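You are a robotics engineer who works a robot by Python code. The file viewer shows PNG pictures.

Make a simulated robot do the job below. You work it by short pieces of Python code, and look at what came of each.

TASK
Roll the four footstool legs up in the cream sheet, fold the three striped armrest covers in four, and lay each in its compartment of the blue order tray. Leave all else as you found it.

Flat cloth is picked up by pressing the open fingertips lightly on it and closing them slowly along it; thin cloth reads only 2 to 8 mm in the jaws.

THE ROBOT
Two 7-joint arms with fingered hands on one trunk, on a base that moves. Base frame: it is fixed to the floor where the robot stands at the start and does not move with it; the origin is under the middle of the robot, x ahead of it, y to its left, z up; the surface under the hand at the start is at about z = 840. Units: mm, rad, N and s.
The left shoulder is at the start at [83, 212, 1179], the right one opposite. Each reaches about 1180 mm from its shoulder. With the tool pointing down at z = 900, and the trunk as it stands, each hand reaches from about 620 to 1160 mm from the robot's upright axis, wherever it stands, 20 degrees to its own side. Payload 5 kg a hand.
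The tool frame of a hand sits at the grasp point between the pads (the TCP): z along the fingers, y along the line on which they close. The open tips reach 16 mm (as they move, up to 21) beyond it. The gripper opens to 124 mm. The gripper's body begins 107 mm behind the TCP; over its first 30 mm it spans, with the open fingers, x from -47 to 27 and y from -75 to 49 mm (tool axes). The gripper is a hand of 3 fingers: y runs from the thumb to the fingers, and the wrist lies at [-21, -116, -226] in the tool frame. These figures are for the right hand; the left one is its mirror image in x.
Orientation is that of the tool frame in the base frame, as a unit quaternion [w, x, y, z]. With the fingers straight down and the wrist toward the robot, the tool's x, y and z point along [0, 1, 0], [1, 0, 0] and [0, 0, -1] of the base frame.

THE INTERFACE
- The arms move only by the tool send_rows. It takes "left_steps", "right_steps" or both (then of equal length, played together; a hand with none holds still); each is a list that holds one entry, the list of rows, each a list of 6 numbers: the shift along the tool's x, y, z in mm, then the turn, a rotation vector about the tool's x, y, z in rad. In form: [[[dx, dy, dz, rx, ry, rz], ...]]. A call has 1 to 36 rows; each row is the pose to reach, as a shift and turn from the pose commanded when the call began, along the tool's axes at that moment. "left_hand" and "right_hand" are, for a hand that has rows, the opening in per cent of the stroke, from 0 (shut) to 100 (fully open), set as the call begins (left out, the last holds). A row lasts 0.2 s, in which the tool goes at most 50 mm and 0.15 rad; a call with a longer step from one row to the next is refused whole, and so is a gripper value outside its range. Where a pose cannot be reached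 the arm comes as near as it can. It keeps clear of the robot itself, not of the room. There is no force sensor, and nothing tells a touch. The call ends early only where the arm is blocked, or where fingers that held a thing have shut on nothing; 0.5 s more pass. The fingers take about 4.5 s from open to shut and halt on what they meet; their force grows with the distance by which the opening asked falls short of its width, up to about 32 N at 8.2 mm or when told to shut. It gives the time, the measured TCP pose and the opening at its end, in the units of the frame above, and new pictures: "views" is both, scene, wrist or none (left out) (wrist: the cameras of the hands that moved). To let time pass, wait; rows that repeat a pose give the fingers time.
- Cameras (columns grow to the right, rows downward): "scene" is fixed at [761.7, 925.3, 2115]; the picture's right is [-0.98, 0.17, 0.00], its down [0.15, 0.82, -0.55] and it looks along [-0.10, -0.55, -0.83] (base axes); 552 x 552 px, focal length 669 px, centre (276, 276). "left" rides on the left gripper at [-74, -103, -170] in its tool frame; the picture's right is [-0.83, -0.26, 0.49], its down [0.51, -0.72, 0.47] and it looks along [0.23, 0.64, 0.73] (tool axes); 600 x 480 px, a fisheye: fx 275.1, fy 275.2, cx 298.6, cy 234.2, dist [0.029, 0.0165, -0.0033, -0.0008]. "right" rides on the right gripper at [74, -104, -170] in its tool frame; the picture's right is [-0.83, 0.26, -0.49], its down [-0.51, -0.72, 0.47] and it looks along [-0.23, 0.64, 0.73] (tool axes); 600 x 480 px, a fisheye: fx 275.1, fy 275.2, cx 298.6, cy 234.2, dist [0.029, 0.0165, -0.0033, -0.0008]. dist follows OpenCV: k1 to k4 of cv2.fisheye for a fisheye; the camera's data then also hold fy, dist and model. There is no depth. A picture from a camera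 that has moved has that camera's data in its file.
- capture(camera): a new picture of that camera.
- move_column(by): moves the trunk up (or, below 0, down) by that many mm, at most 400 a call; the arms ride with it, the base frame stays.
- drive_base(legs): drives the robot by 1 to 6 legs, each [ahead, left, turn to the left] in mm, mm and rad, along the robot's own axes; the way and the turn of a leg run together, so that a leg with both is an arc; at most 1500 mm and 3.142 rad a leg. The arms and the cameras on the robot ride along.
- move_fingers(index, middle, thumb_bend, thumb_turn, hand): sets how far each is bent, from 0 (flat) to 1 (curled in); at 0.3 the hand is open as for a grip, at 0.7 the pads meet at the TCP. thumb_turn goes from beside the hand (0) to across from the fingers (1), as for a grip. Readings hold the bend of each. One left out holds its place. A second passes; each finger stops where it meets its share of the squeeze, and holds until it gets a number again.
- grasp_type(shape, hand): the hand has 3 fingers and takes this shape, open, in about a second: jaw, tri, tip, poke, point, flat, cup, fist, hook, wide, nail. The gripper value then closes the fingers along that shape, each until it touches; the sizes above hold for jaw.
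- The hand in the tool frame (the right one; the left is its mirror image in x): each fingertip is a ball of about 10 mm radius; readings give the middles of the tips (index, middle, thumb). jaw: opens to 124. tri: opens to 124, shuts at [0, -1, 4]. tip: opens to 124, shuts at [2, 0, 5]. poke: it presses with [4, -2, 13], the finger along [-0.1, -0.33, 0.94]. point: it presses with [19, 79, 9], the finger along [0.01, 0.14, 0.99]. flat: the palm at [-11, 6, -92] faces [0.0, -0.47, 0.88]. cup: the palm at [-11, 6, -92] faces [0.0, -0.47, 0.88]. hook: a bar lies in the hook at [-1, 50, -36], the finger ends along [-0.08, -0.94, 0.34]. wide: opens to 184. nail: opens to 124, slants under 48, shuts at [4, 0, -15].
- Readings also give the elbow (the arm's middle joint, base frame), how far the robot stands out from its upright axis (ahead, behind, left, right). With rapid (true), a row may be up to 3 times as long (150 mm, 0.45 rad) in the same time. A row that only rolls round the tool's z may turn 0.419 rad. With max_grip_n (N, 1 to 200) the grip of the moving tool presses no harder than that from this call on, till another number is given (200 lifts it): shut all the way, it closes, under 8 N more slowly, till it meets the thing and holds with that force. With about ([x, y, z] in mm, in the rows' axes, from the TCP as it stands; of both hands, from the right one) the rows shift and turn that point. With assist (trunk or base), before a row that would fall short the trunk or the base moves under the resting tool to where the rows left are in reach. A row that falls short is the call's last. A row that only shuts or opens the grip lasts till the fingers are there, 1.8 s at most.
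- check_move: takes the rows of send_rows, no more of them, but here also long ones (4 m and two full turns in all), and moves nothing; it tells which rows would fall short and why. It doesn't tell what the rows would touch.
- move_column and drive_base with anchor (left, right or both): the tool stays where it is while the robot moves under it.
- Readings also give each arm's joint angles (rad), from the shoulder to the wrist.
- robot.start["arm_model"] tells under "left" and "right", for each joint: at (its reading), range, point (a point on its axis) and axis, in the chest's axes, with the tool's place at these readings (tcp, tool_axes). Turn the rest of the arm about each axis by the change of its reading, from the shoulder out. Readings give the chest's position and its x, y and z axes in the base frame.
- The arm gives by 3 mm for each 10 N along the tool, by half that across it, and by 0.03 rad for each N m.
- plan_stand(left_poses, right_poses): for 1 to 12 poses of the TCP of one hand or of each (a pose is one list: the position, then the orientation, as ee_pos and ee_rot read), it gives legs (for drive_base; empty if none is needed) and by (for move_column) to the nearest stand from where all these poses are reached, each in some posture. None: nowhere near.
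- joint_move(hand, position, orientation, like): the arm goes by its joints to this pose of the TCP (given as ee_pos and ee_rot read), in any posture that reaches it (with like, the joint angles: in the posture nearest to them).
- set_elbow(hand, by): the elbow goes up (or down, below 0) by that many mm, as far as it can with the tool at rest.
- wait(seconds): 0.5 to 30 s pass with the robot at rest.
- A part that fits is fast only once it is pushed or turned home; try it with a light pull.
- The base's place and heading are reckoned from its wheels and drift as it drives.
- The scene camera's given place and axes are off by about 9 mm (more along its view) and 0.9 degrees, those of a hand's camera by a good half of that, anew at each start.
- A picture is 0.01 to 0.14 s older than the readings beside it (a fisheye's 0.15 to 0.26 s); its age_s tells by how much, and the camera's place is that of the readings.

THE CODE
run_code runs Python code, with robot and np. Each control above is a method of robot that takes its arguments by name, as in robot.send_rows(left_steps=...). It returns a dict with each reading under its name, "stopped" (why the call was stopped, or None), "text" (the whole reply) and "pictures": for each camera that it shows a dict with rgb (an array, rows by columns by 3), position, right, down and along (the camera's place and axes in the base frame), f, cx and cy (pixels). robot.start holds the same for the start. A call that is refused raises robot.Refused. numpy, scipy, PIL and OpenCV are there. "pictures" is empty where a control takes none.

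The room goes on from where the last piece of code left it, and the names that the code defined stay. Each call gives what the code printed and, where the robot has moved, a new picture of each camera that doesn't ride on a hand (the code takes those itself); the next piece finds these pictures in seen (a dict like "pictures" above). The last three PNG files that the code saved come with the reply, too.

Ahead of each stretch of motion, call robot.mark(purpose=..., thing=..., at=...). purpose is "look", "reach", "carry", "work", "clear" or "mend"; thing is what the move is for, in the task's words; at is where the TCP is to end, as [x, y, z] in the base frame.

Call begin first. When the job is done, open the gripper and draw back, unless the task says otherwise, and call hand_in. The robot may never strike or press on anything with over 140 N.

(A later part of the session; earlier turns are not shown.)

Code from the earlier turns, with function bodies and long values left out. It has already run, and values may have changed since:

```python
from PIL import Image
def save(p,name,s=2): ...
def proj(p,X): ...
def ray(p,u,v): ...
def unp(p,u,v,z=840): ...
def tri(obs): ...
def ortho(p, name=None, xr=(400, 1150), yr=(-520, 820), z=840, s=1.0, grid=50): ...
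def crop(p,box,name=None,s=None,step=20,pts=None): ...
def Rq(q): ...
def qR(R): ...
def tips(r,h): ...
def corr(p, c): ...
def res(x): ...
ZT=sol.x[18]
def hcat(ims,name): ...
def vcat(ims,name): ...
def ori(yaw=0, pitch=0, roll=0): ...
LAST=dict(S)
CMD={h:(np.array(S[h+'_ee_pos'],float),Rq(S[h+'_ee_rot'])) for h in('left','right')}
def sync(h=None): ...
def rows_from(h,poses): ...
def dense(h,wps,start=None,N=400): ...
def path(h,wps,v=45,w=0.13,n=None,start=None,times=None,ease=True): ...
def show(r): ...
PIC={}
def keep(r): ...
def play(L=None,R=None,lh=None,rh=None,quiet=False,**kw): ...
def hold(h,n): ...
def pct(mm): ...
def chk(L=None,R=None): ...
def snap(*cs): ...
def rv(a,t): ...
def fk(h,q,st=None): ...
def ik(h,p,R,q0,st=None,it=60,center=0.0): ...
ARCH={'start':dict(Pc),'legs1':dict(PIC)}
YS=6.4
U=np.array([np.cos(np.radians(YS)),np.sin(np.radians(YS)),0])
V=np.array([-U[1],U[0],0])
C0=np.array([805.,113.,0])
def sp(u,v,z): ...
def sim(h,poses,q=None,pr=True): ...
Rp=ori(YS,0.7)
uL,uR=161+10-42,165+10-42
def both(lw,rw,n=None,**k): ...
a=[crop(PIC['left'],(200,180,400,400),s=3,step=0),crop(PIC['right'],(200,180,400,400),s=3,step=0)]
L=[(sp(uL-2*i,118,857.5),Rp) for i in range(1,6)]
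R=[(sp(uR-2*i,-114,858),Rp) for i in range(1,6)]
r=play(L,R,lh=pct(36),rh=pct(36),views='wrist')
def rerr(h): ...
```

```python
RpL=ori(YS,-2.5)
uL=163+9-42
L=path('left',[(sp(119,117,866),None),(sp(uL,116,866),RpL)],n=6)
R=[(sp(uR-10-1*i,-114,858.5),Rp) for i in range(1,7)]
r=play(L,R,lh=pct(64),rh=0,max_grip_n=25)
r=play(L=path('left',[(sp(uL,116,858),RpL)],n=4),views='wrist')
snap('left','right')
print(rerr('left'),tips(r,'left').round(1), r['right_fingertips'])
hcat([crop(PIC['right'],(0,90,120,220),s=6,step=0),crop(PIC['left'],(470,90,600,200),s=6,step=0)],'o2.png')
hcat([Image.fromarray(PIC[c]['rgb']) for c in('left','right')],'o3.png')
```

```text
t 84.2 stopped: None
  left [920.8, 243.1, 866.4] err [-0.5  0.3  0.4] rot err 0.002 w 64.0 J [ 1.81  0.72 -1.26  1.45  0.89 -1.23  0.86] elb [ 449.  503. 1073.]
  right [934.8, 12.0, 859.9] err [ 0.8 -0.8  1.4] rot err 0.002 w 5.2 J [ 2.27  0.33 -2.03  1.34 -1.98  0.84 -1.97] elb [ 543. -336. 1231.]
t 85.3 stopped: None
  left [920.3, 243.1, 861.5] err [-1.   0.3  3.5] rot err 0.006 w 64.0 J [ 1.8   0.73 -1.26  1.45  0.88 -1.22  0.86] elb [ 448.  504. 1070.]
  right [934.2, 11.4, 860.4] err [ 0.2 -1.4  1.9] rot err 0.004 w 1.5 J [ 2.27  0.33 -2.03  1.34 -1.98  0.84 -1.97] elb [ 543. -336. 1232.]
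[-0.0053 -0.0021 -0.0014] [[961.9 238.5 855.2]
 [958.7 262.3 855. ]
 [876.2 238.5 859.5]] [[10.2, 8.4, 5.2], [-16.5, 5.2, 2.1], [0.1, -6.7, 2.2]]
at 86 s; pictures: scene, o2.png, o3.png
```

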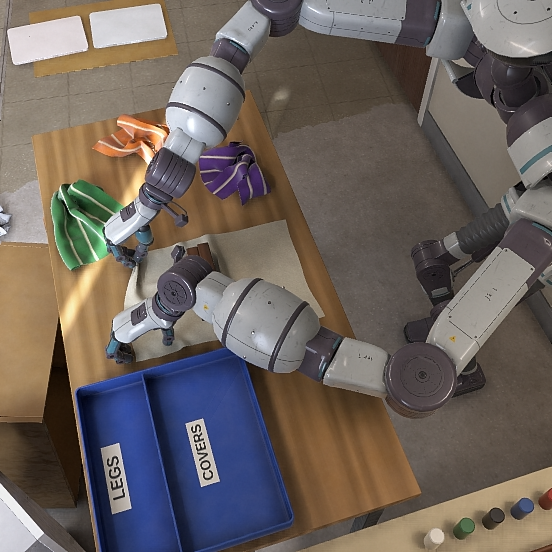

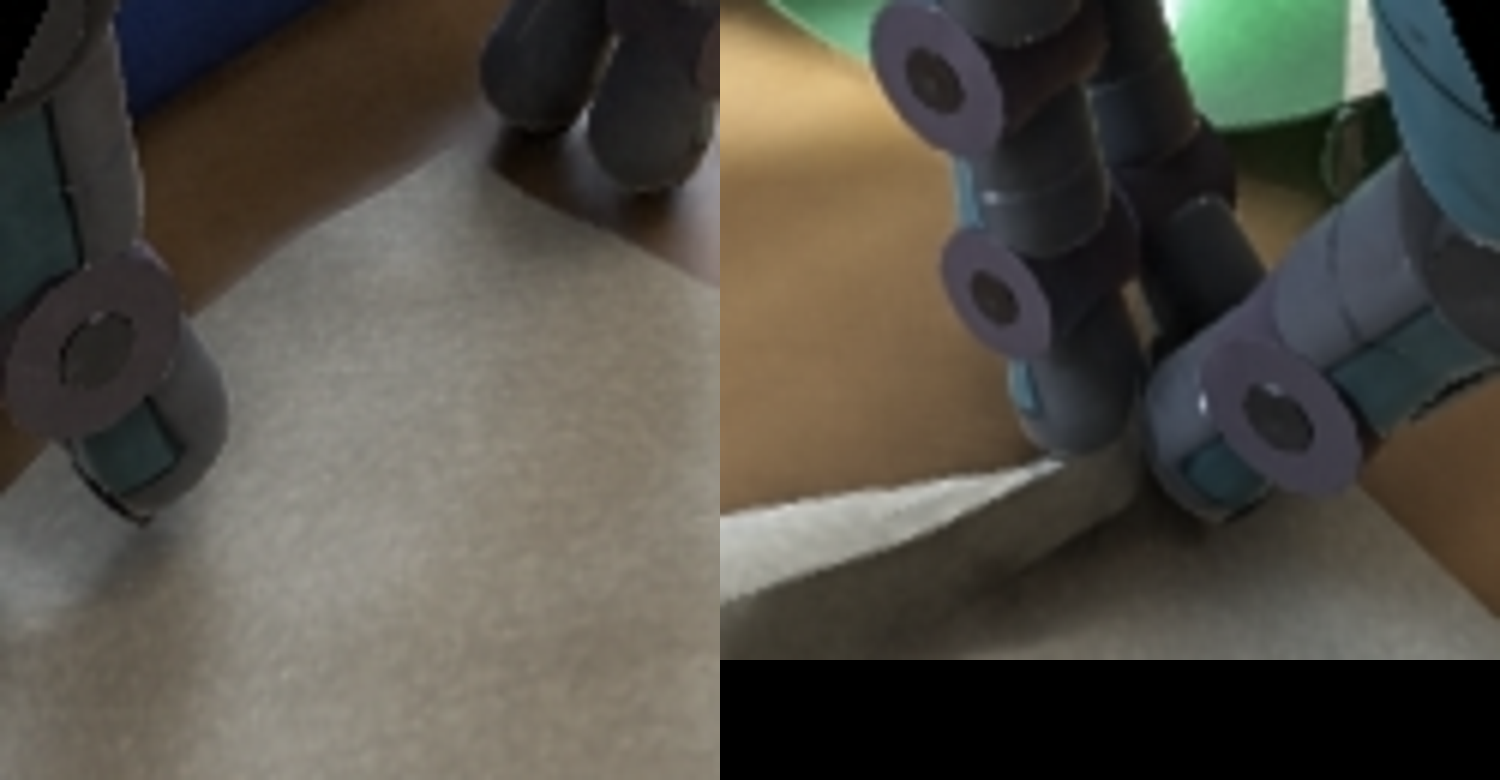

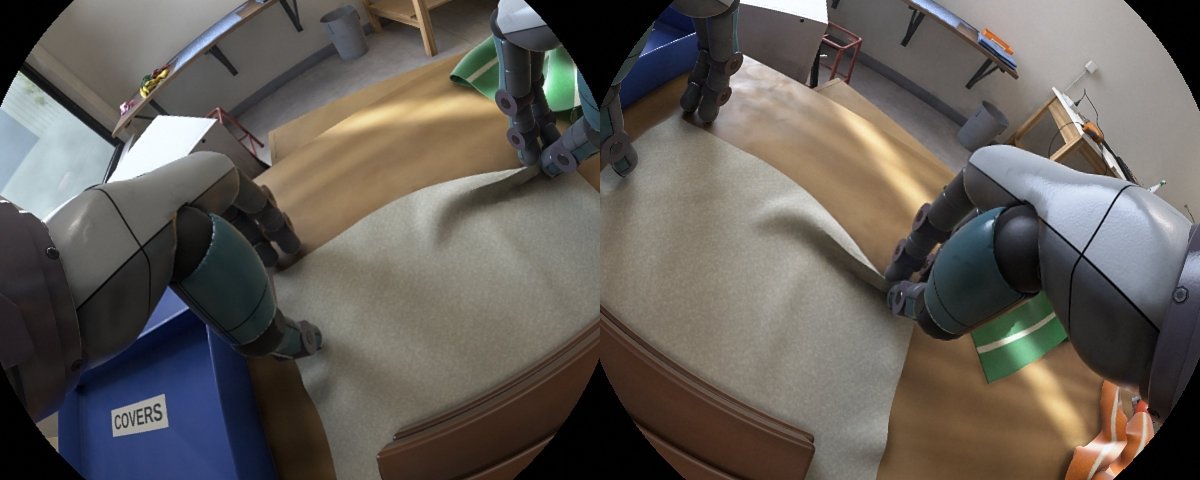

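```python
RpL=ori(YS,-0.7)
robot.mark(purpose='work',thing='cream sheet',at=list(sp(uL-16,116,858)))
L=[(sp(uL,116,858.3),RpL)]+[(sp(uL-2*i,116,858.3),RpL) for i in range(1,5)]
r=play(L=L,lh=pct(34),views='wrist')
snap('left','right')
print(rerr('left'),tips(r,'left').round(1), r['left_fingertips'])
hcat([crop(PIC['right'],(0,90,120,220),s=6,step=0),crop(PIC['left'],(200,180,400,400),s=3,step=0)],'o2.png')
```

```text
t 87.2 stopped: None
  left [912.9, 241.4, 860.1] err [-0.4 -0.5  1.8] rot err 0.004 w 29.2 J [ 1.79  0.74 -1.26  1.5   0.84 -1.21  0.9 ] elb [ 441.  511. 1067.]
  right [934.1, 11.3, 860.4] err [ 0.1 -1.5  1.9] rot err 0.004 w 1.5 J [ 2.27  0.33 -2.03  1.34 -1.97  0.84 -1.97] elb [ 543. -336. 1232.]
[-0.0037  0.0005 -0.0015] [[937.6 234.8 855.4]
 [936.1 258.4 854.8]
 [887.7 238.4 856. ]] [[-9.3, 23.8, 4.5], [14.3, 25.0, 5.1], [-0.1, -25.3, 4.3]]
at 87 s; pictures: scene, o2.png
```

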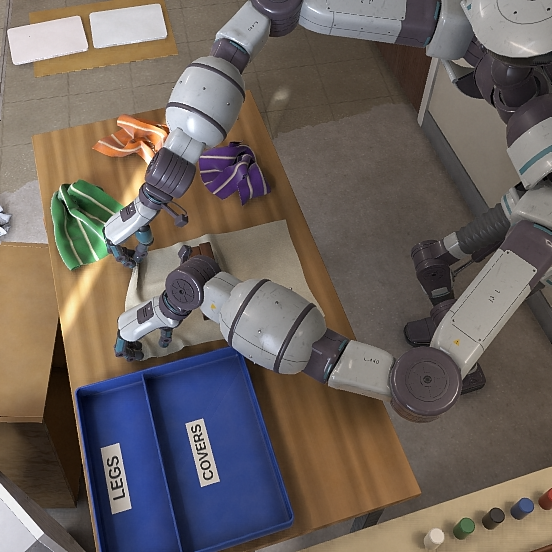

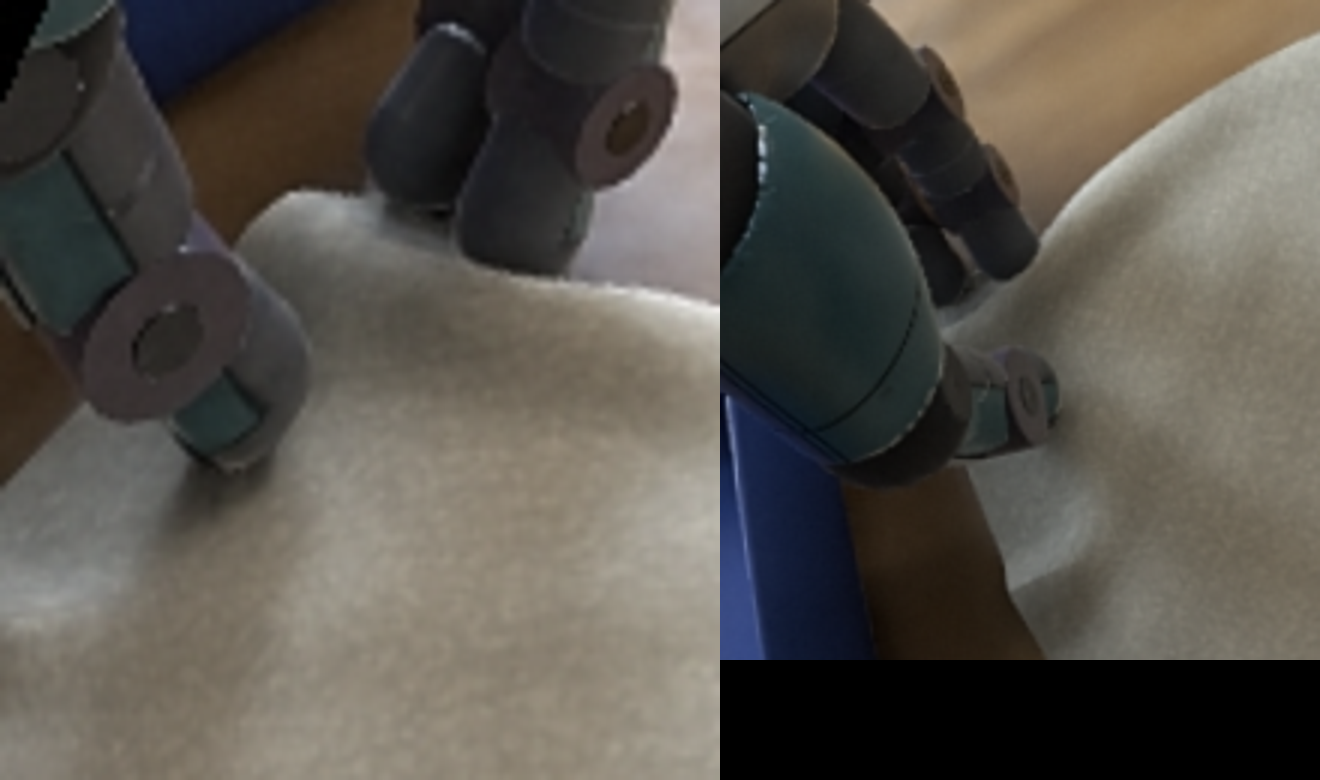

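```python
L=[(sp(uL-8-2*i,116,858.6),RpL) for i in range(1,7)]
r=play(L=L,lh=0,max_grip_n=25,views='wrist')
print(r['left_fingertips'])
snap('right')
hcat([crop(PIC['right'],(0,90,120,220),s=6,step=0),crop(PIC['left'],(200,180,400,400),s=3,step=0)],'o2.png')
L,R=both([(sp(uL-26,116,885),None)],[(sp(uR-24,-114,885),None)],v=10)
r=play(L,R,views='wrist')
hcat([Image.fromarray(PIC[c]['rgb']) for c in('left','right')],'o3.png')
hcat([crop(PIC['right'],(0,90,140,220),s=5,step=0),crop(PIC['left'],(460,90,600,220),s=5,step=0)],'o1.png')
```

```text
t 91.4 stopped: None
  left [900.9, 240.0, 860.5] err [-0.5 -0.5  1.9] rot err 0.003 w 0.0 J [ 1.78  0.76 -1.27  1.54  0.84 -1.22  0.92] elb [ 435.  518. 1070.]
  right [934.1, 11.5, 860.4] err [ 0.1 -1.3  1.9] rot err 0.004 w 1.5 J [ 2.26  0.33 -2.03  1.34 -1.98  0.83 -1.97] elb [ 543. -336. 1233.]
[[-8.2, 7.5, 6.0], [15.2, 5.5, 5.1], [0.6, -10.4, 5.5]]
t 93.1 stopped: None
  left [895.2, 239.9, 885.1] err [-0.2  0.   0.1] rot err 0.003 w 0.0 J [ 1.8   0.78 -1.25  1.57  0.86 -1.26  0.92] elb [ 434.  522. 1079.]
  right [926.7, 11.3, 886.0] err [ 0.7 -0.6  1. ] rot err 0.002 w 1.5 J [ 2.3   0.35 -2.02  1.38 -1.96  0.87 -1.97] elb [ 539. -344. 1248.]
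at 93 s; pictures: scene, o2.png, o3.png, o1.png
```

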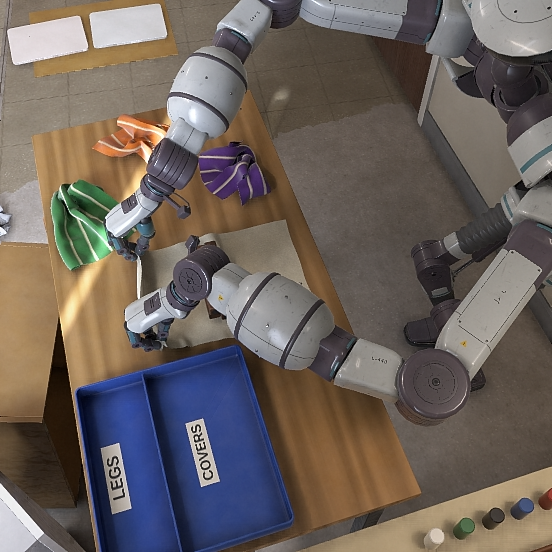

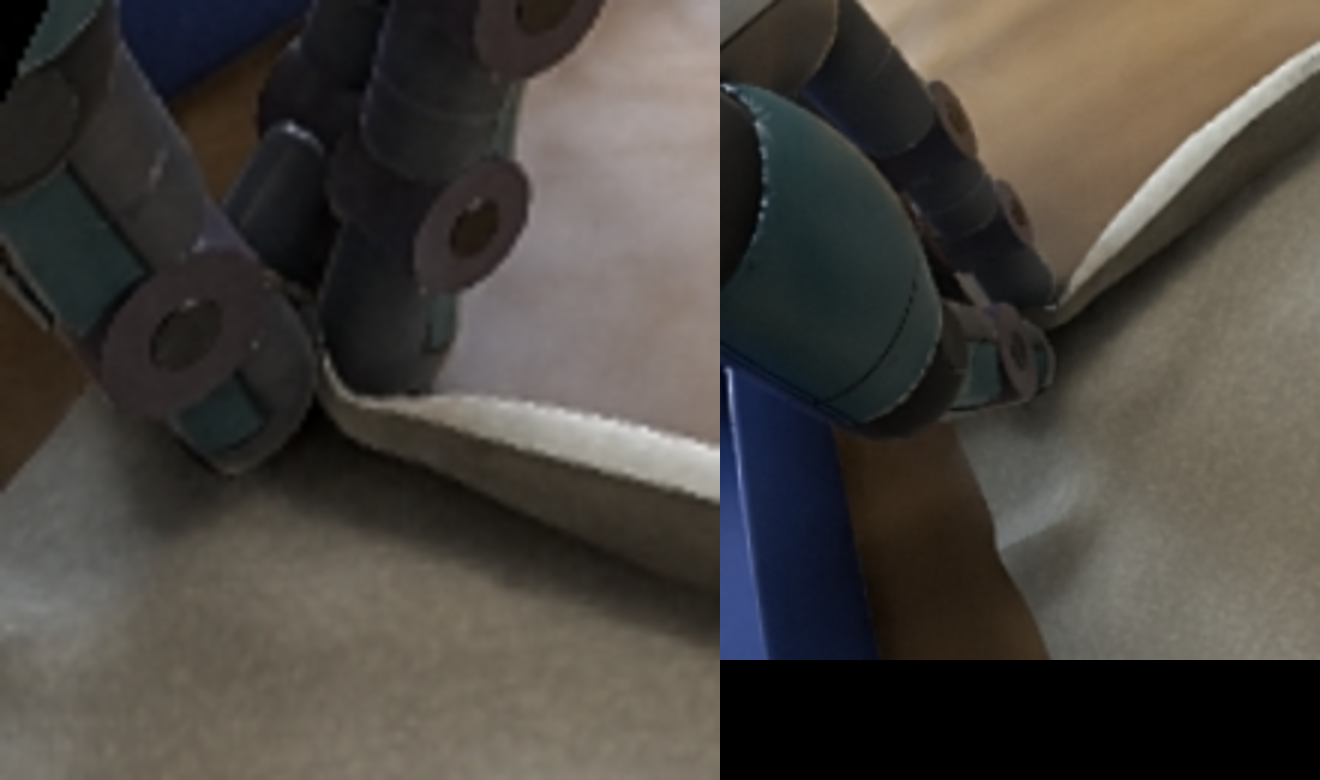

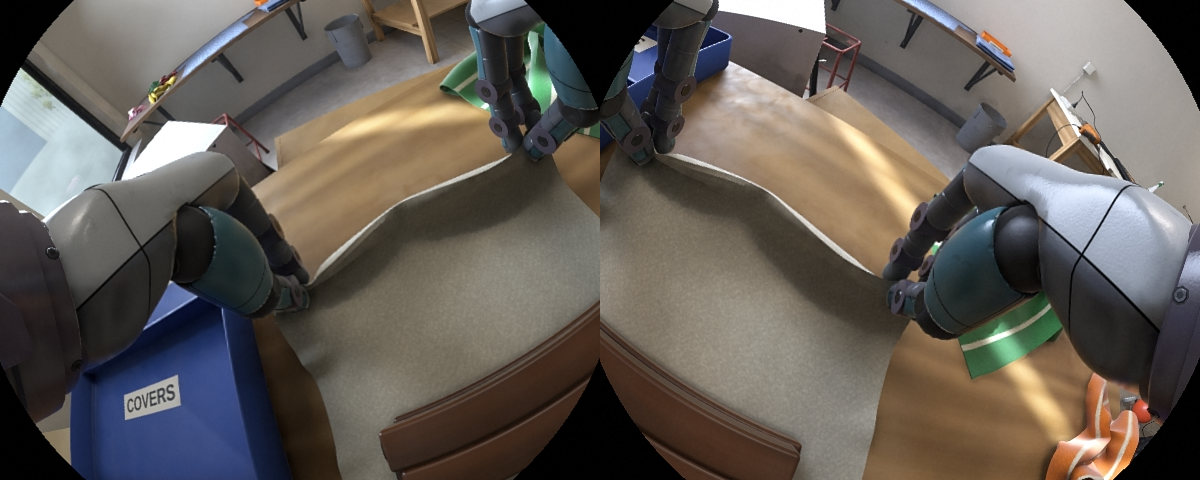

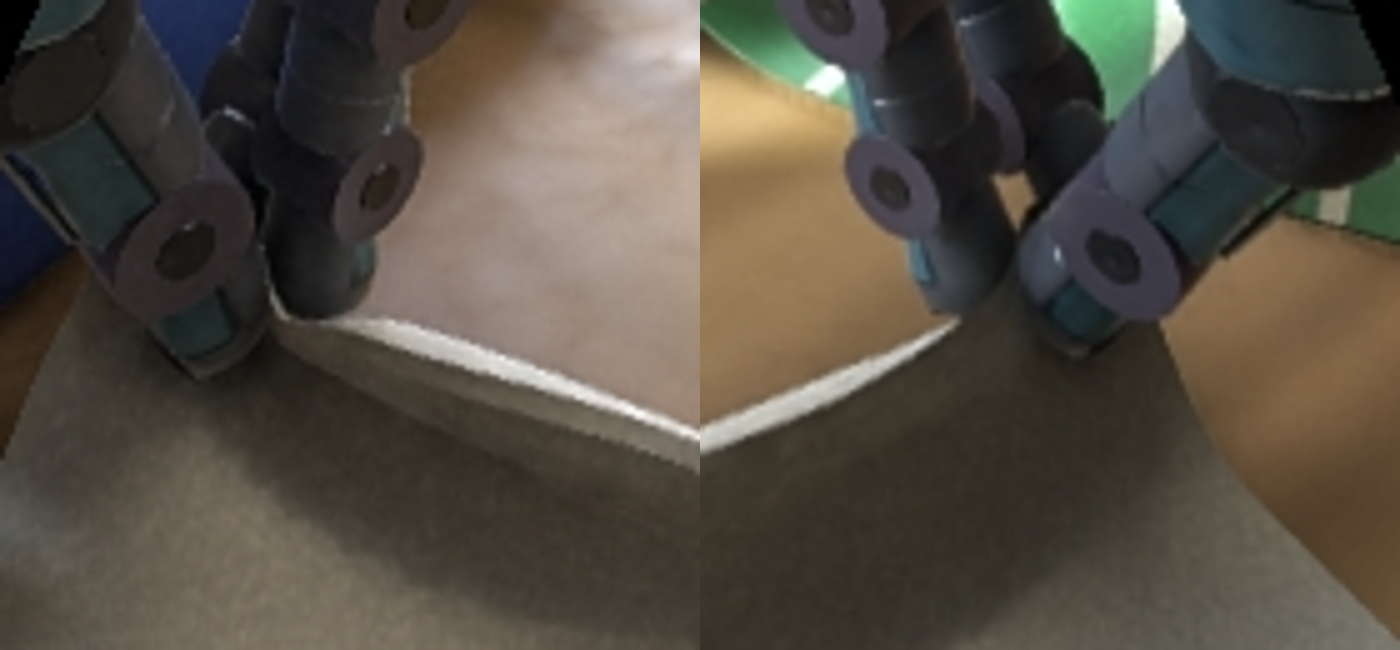

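```python
snap('scene')
hcat([ortho(PIC[c],xr=(760,960),yr=(-10,250),z=893,s=2.6,grid=20) for c in('left','right')],'o1.png')
ortho(PIC['scene'],'o2.png',xr=(480,1020),yr=(-160,320),z=ZT+1,s=2,grid=20)
for h in('left','right'): print(tips(LAST,h).round(1), [(CMD[h][0]-C0)@a for a in (U,V)])
```

```text
[[903.1 235.3 879.5]
 [896.5 255.3 879.7]
 [885.9 239.6 879.4]] [np.float64(103.99999999999999), np.float64(116.0)]
[[934.6  24.8 881.1]
 [932.3  -3.8 884.7]
 [921.3  11.9 885. ]] [np.float64(109.00000000000001), np.float64(-113.99999999999999)]
at 97 s; pictures: o1.png, o2.png
```

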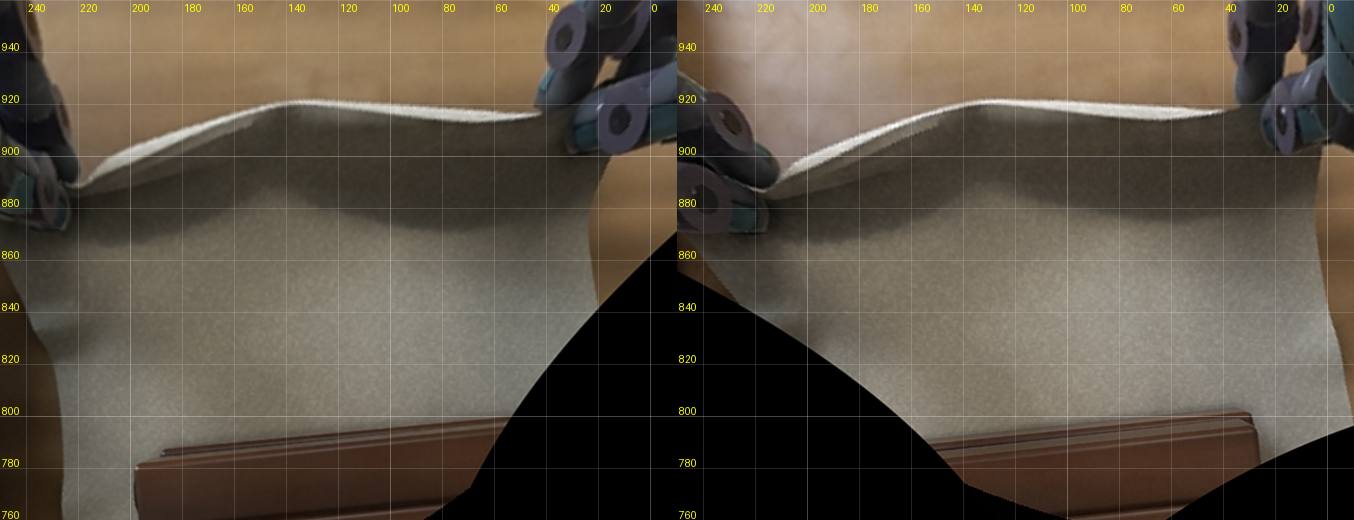

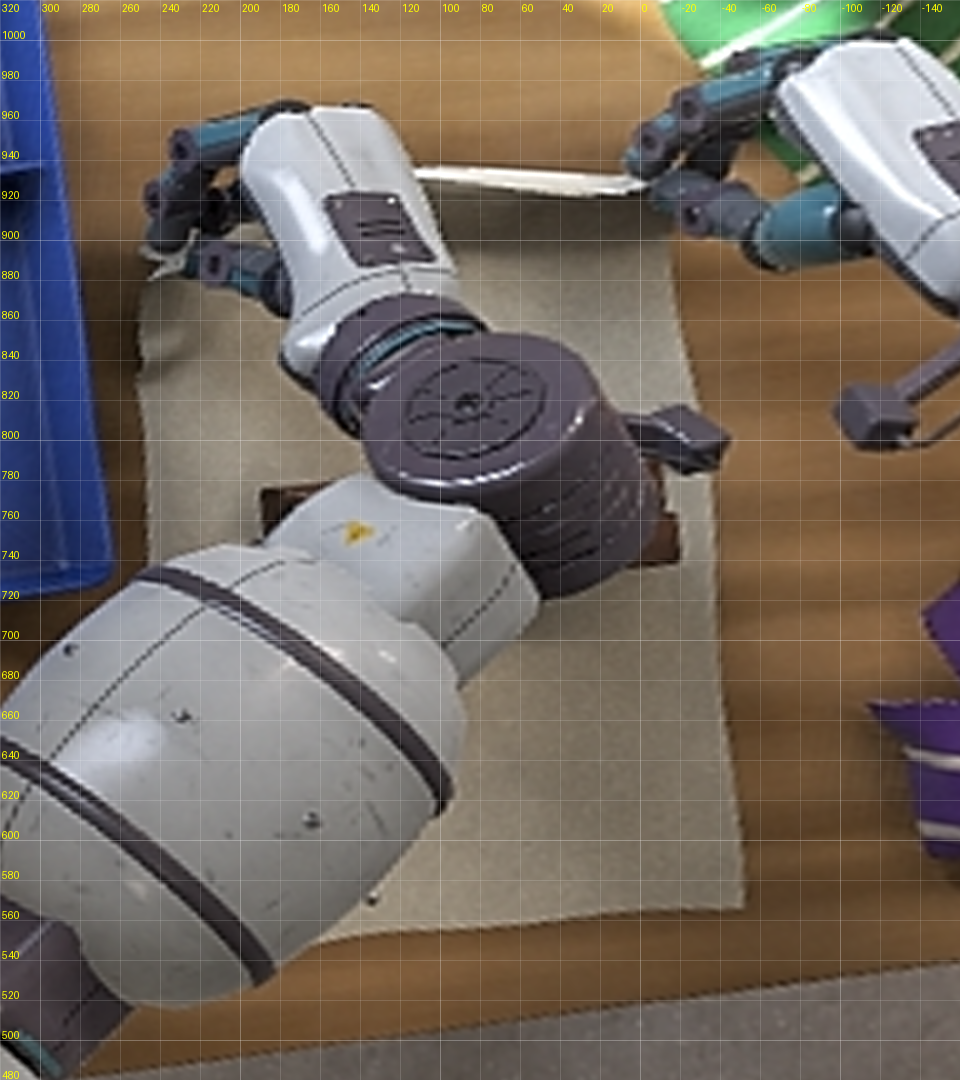

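```python
def campose(h,pos,R):
    p=PIC[h]; p0=np.array(LAST[h+'_ee_pos']); r0=Rq(LAST[h+'_ee_rot']); D=R*r0.inv(); q=dict(p)
    q['position']=np.array(pos)+D.apply(p['position']-p0)
    for k in('right','down','along'): q[k]=D.apply(p[k])
    return q
for t,pos,pt,uv in [(71,(917,244.7,885),-1.5,(375,410)),(73,(916.1,243.6,860.5),2,(358,412)),(75,(900.5,242.3,860.2),2,(351,390)),(76,(900.7,242.6,880.4),2,(365,394)),(82,(909.6,243.4,859.4),.7,(362,415)),(86,(920.3,243.1,861.5),-2.5,(378,453)),(93,(895.2,239.9,885.1),-.7,(380,431))]:
    print(t,unp(campose('left',pos,ori(YS,pt)),*uv,z=893).round())
snap('left','right','scene')
hcat([ortho(PIC[c],xr=(700,900),yr=(-10,250),z=893,s=2.6,grid=20) for c in('left','right')],'o1.png')
```

```text
71 [816. 202. 893.]
73 [815. 201. 893.]
75 [811. 201. 893.]
76 [809. 201. 893.]
82 [808. 200. 893.]
86 [799. 199. 893.]
93 [782. 197. 893.]
at 101 s; pictures: o1.png
```

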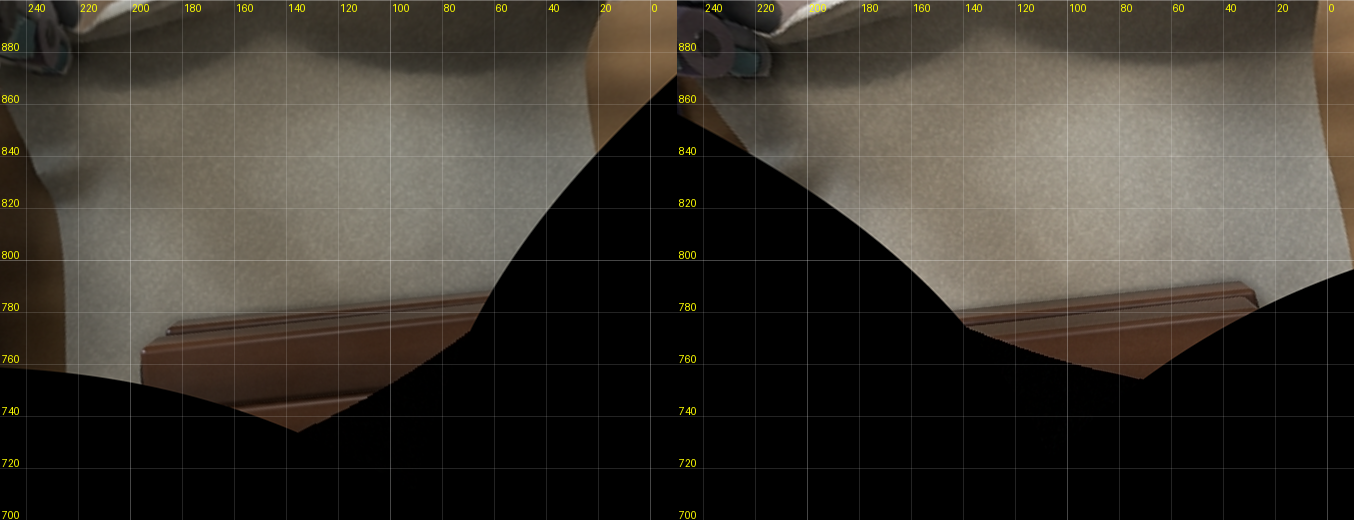

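```python
RL=ori(YS,1.5);RR=ori(YS,2.5)
uLn,uRn=-260-9+43,-253-9+43
c=robot.check_move(left_steps=[rows_from('left',[(sp(-100,118,930),RL),(sp(uLn,118,880),RL),(sp(uLn,118,858),RL)])],right_steps=[rows_from('right',[(sp(-100,-114,930),RR),(sp(uRn,-114,880),RR),(sp(uRn,-114,858),RR)])]);print(c['text'][:300])
if 'every row is in reach' in c['text']:
    robot.mark(purpose='mend',thing='cream sheet',at=list(sp(uLn,118,858)))
    L,R=both([(sp(116,116,866),None)],[(sp(121,-114,866),None)],n=3)
    play(L,R,quiet=True)
    L0=hold('left',4);R0_=hold('right',4)
    L,R=both([(sp(112,118,915),None),(sp(-60,120,935),RL),(sp(uLn+12,119,900),None),(sp(uLn,118,872),None)],[(sp(117,-114,915),None),(sp(-55,-116,935),RR),(sp(uRn+12,-115,900),None),(sp(uRn,-114,872),None)])
    r=play(L0+L,R0_+R,lh=pct(64),rh=pct(64),views='both',quiet=True)
    ARCH['near0']=dict(PIC)
    robot.mark(purpose='work',thing='cream sheet',at=list(sp(uLn+22,118,858)))
    L,R=both([(sp(uLn,118,858.2),None)],[(sp(uRn,-114,858.6),None)],n=3)
    r=play(L,R,views='wrist'); ARCH['near1']=dict(PIC)
    for h in('left','right'): print(tips(r,h).round(1),rerr(h))
    L=[(sp(uLn+1.9*i,118,858.2),RL) for i in range(1,13)];R=[(sp(uRn+1.9*i,-114,858.6),RR) for i in range(1,13)]
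    r=play(L,R,lh=0,rh=0,max_grip_n=25,views='wrist'); ARCH['near2']=dict(PIC)
    print(r['left_fingertips'],r['right_fingertips'])
    L,R=both([(sp(uLn+28,118,882),None)],[(sp(uRn+28,-114,882),None)],n=3)
    r=play(L,R,views='both')
    vcat([Image.fromarray(np.hstack([A[c]['rgb'] for c in('left','right')])) for A in (ARCH['near1'],PIC)],'o3.png')
    hcat([ortho(PIC[c],xr=(560,860),yr=(-20,250),z=893,s=2.4,grid=20) for c in('left','right')],'o1.png')
```

```text
every row is in reach
left fingertips at the last pose, as now bent (base frame): [[576.0, 200.0, 853.0], [568.0, 220.0, 854.0], [558.0, 205.0, 853.0]]
right fingertips at the last pose, as now bent (base frame): [[608.0, -12.0, 853.0], [606.0, -39.0, 856.0], [593.0, -24.0, 857.0]]
t 107.2 stopped: None
  left [567.0, 205.4, 859.3] err [-0.3  0.3  1.1] rot err 0.006 w 62.2 J [ 1.62  1.13 -1.31  2.47  0.63 -1.5   1.43] elb [ 294.  630. 1075.]
  right [600.2, -24.5, 859.9] err [0.1 0.2 1.3] rot err 0.003 w 63.6 J [ 2.37  0.62 -2.1   2.32 -2.41  1.24 -1.3 ] elb [ 482. -464. 1264.]
[[609.8 201.6 855. ]
 [606.  225.2 855.2]
 [524.1 200.8 855.4]] [ 0.0036 -0.0012 -0.0043]
[[641.2 -12.  857.8]
 [643.4 -34.4 856.4]
 [557.5 -30.1 855.2]] [ 0.0009  0.0033 -0.0001]
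t 110.1 stopped: None
  left [588.6, 207.3, 860.2] err [-1.3 -0.3  2. ] rot err 0.007 w 0.0 J [ 1.63  1.12 -1.3   2.41  0.65 -1.48  1.4 ] elb [ 301.  626. 1074.]
  right [622.7, -21.9, 860.6] err [-0.   0.3  2. ] rot err 0.003 w 0.0 J [ 2.37  0.61 -2.09  2.26 -2.4   1.21 -1.34] elb [ 484. -461. 1263.]
[[-9.0, 5.0, 6.1], [15.1, 3.2, 5.0], [-0.2, -9.0, 4.8]] [[7.5, 3.5, 4.5], [-15.5, 2.2, 4.5], [0.2, -14.9, 4.0]]
t 111.3 stopped: None
  left [595.0, 207.7, 882.3] err [-0.1 -0.5  0.3] rot err 0.006 w 0.0 J [ 1.68  1.11 -1.29  2.41  0.7  -1.5   1.38] elb [ 306.  626. 1085.]
  right [628.2, -22.1, 881.4] err [ 0.3 -0.5 -0.6] rot err 0.002 w 0.0 J [ 2.41  0.61 -2.09  2.26 -2.35  1.2  -1.36] elb [ 479. -462. 1281.]
at 111 s; pictures: scene, o3.png, o1.png
```

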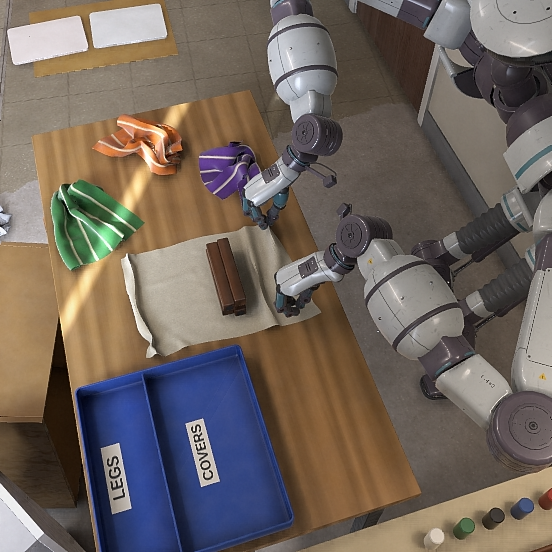

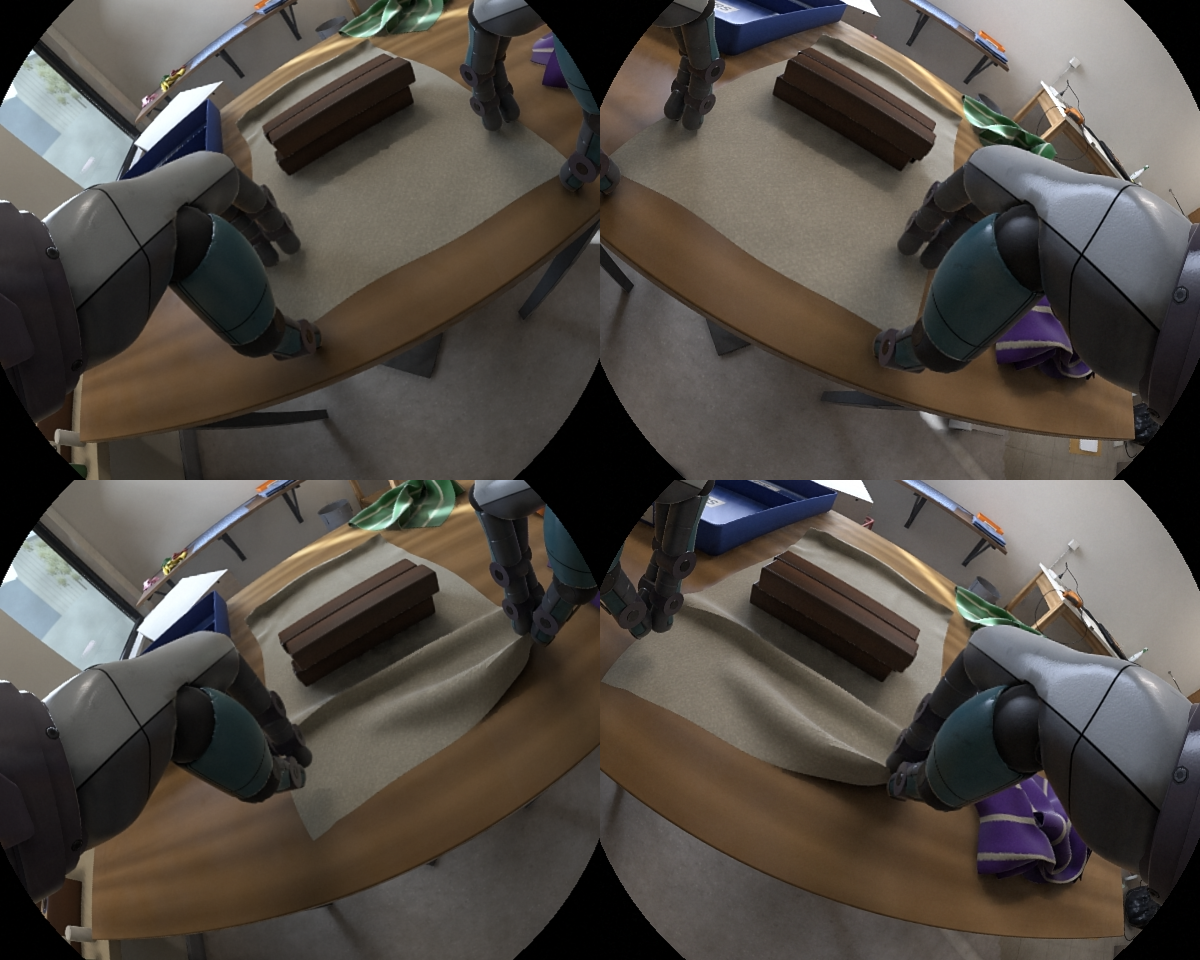

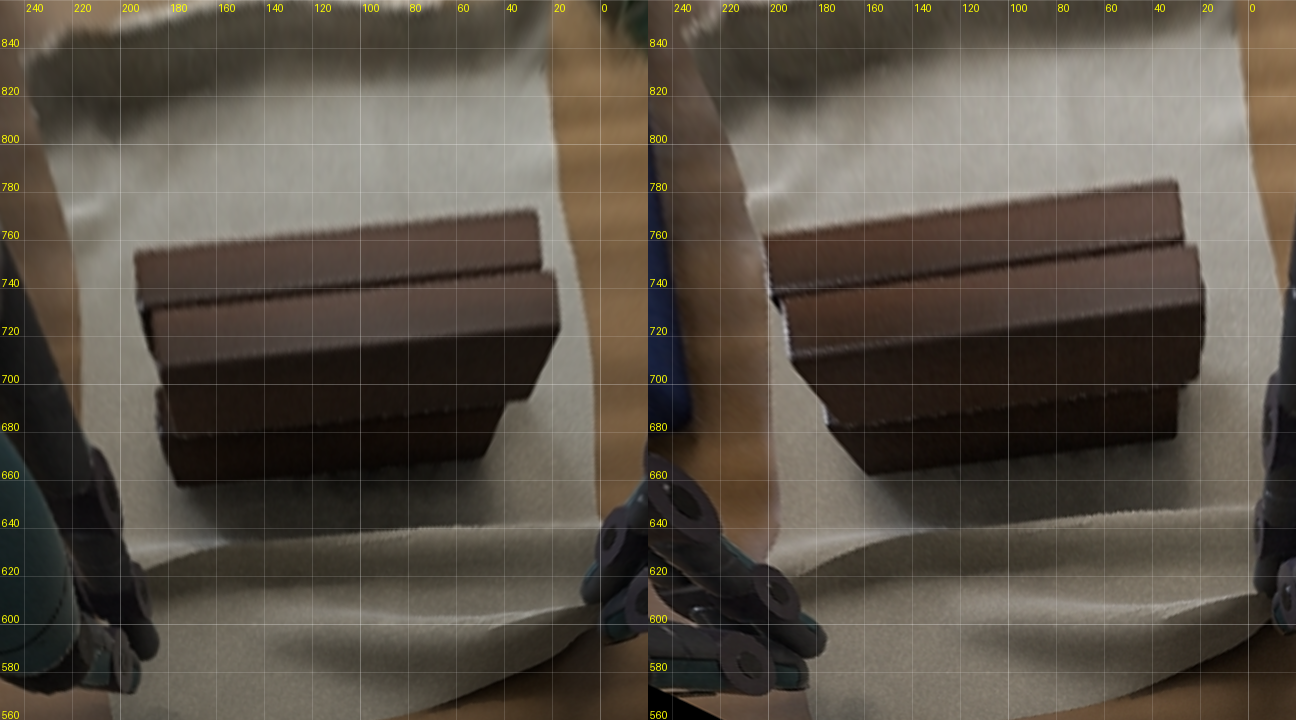

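```python
def uv_(X): return np.array([(X-C0)@U,(X-C0)@V])
c1=uv_(unp(PIC['left'],313,358,845));c2=uv_(unp(PIC['left'],365,319,845)); print(c1,c2)
vL=c1[1]-23; ue=c1[0]+(c2[0]-c1[0])*(vL-c1[1])/(c2[1]-c1[1]); uLn=ue-8+43; print(vL,ue,uLn)
RL=ori(YS,-0.1)
robot.mark(purpose='mend',thing='cream sheet',at=list(sp(uLn,vL,858)))
L=path('left',[(sp(uLn,vL,880),RL)],n=9)+[(sp(uLn,vL,z),RL) for z in (870,862,857.3)]
r=play(L=L,lh=pct(64),views='wrist'); ARCH['near1']=dict(PIC)
print(tips(r,'left').round(1),rerr('left'))
L=[(sp(uLn+1.5*i,vL,857.6),RL) for i in range(1,7)]
r=play(L=L,lh=pct(30),views='wrist')
print(tips(r,'left').round(1),rerr('left'))
snap('right','left')
vcat([Image.fromarray(np.hstack([A[c]['rgb'] for c in('left','right')])) for A in (ARCH['near1'],PIC)],'o3.png')
hcat([crop(PIC['right'],(0,90,140,220),s=5,step=0),crop(PIC['left'],(460,90,600,220),s=5,step=0)],'o1.png')
```

```text
[-245.56564168  131.08446851] [-233.48415523   79.15413625]
108.08446851446755 -240.21473833727634 -205.21473833727634
t 114.2 stopped: None
  left [589.3, 197.5, 858.9] err [ 0.3 -0.   1.6] rot err 0.007 w 64.4 J [ 1.64  1.08 -1.31  2.4   0.67 -1.52  1.4 ] elb [ 314.  618. 1070.]
  right [627.9, -22.1, 881.7] err [ 0.  -0.5 -0.3] rot err 0.004 w 0.0 J [ 2.41  0.61 -2.09  2.26 -2.35  1.2  -1.36] elb [ 479. -462. 1281.]
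[[632.1 195.  854. ]
 [628.6 217.8 854.2]
 [546.5 192.7 854.4]] [-0.0021  0.0056 -0.0043]
t 115.9 stopped: None
  left [597.1, 198.5, 857.8] err [-0.9 -0.   0.2] rot err 0.007 w 19.6 J [ 1.64  1.08 -1.3   2.38  0.68 -1.5   1.39] elb [ 316.  617. 1070.]
  right [627.9, -22.1, 881.7] err [ 0.  -0.5 -0.3] rot err 0.004 w 0.0 J [ 2.41  0.61 -2.09  2.26 -2.35  1.2  -1.36] elb [ 479. -462. 1281.]
[[611.4 192.1 854.8]
 [613.1 216.  853.9]
 [585.2 195.4 857.3]] [ 0.0008  0.0058 -0.0043]
at 116 s; pictures: scene, o3.png, o1.png
```

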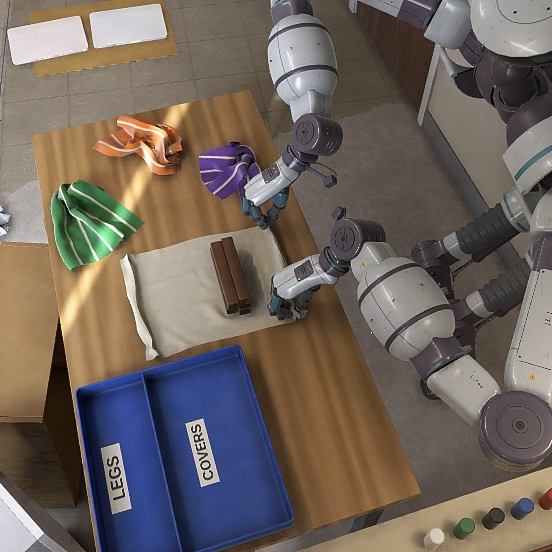

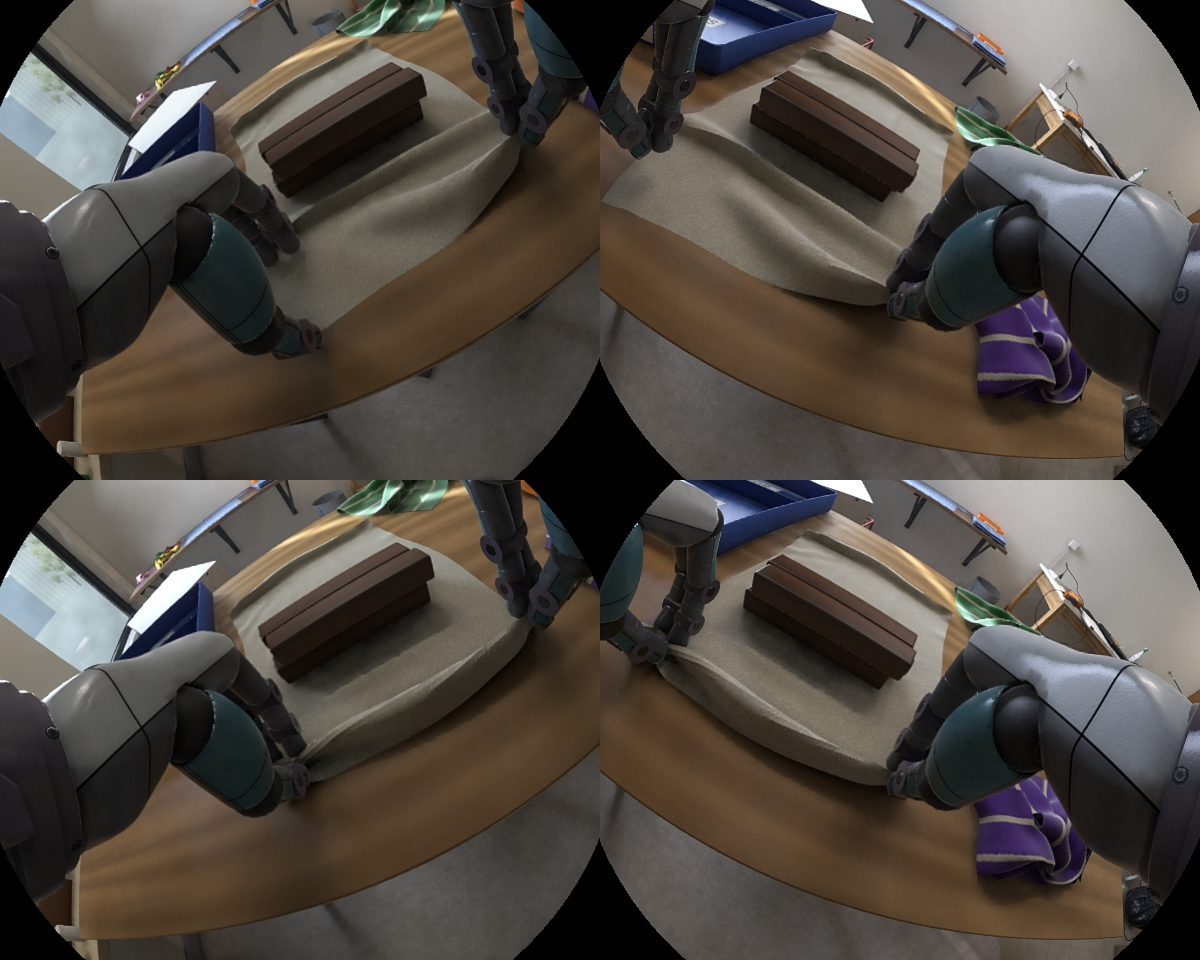

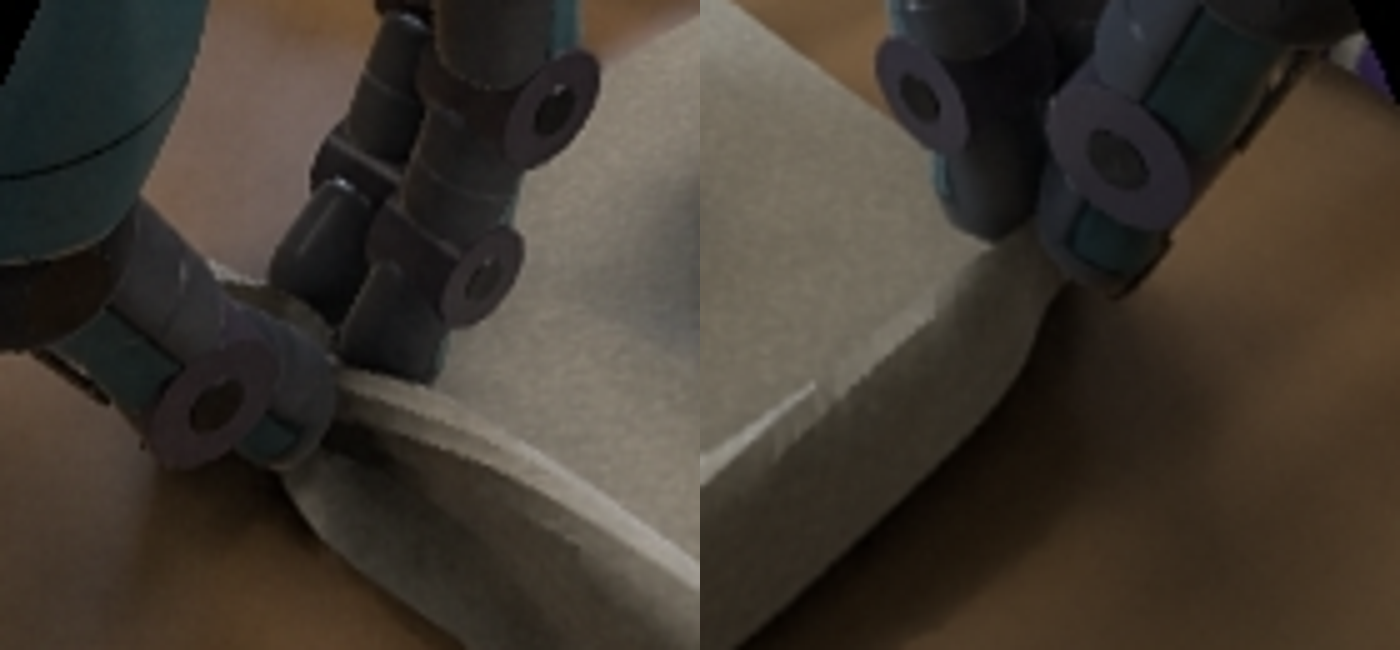

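```python
def stack_c(p):
    xr=(600,860);yr=(30,180)
    im=np.asarray(ortho(p,xr=xr,yr=yr,z=880,s=1,grid=0)).astype(float)
    m=(im[...,0]>1.3*im[...,1])&(im[...,0]<130)&(im[...,0]>1.4*im[...,2])
    ii,jj=np.nonzero(m); X=np.stack([xr[1]-ii,yr[1]-jj,0*ii],1)
    u=(X-C0)@U
    return np.percentile(u,[3,50,97]),m.sum()
ref=stack_c(PIC['scene']); print('ref',ref)
robot.mark(purpose='work',thing='cream sheet',at=list(sp(-50,116,914)))
r=play(L=[(sp(uLn+9+1.5*i,vL,858),RL) for i in range(1,5)],lh=0,max_grip_n=25,views='scene')
print(r['left_fingertips'])
now=stack_c(PIC['scene']); print('now',now)
uc=-60+(now[0][1]-ref[0][1])-2; un=uc-25; print('centre',uc)
assert -100<uc<-50
def fold(v0,v1):
    return [(sp(un-85,v0,890),None),(sp(un-50,(v0+v1)/2,925),ori(YS,-8)),(sp(un-5,v1,938),ori(YS,-20)),(sp(un+30,v1,928),ori(YS,-30)),(sp(un+46,v1,914),ori(YS,-35))]
L,R=both(fold(vL+2,116),fold(-114,-114),v=16,w=.07)
chk(L,R)
r=play(L,R,views='both')
hcat([Image.fromarray(PIC[c]['rgb']) for c in('left','right')],'o3.png')
crop(PIC['scene'],(100,190,340,380),'o1.png',step=0)
```

```text
ref (array([-96.09586645, -70.68789613, -43.35419919]), np.int64(8045))
t 117.5 stopped: None
  left [603.8, 199.1, 858.3] err [-0.1 -0.1  0.3] rot err 0.007 w 7.8 J [ 1.64  1.07 -1.3   2.37  0.68 -1.5   1.38] elb [ 318.  615. 1070.]
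  right [628.0, -22.1, 881.5] err [ 0.1 -0.5 -0.5] rot err 0.004 w 0.0 J [ 2.41  0.61 -2.09  2.26 -2.35  1.2  -1.36] elb [ 479. -462. 1281.]
[[-7.1, 10.8, 4.2], [15.9, 6.8, 2.5], [0.1, -5.4, -0.3]]
now (array([-204.88806157,  -83.88555141,  -54.58814647]), np.int64(8488))
centre -75.19765527960357
every row is in reach
left fingertips at the last pose, as now bent (base frame): [[745.0, 215.0, 905.0], [740.0, 239.0, 909.0], [731.0, 222.0, 917.0]]
right fingertips at the last pose, as now bent (base frame): [[765.0, 0.0, 907.0], [765.0, -22.0, 909.0], [754.0, -10.0, 916.0]]
t 120.8 stopped: None
  left [738.2, 222.0, 913.8] err [-0.  -0.2 -0.2] rot err 0.004 w 4.4 J [ 1.87  0.79 -1.24  1.61  1.38 -1.71  0.88] elb [ 435.  529. 1101.]
  right [764.1, -6.3, 914.4] err [0.3 0.  0.4] rot err 0.004 w 0.0 J [ 2.34  0.38 -1.95  1.43 -1.35  1.3  -2.27] elb [ 530. -360. 1267.]
at 121 s; pictures: scene, o3.png, o1.png
```

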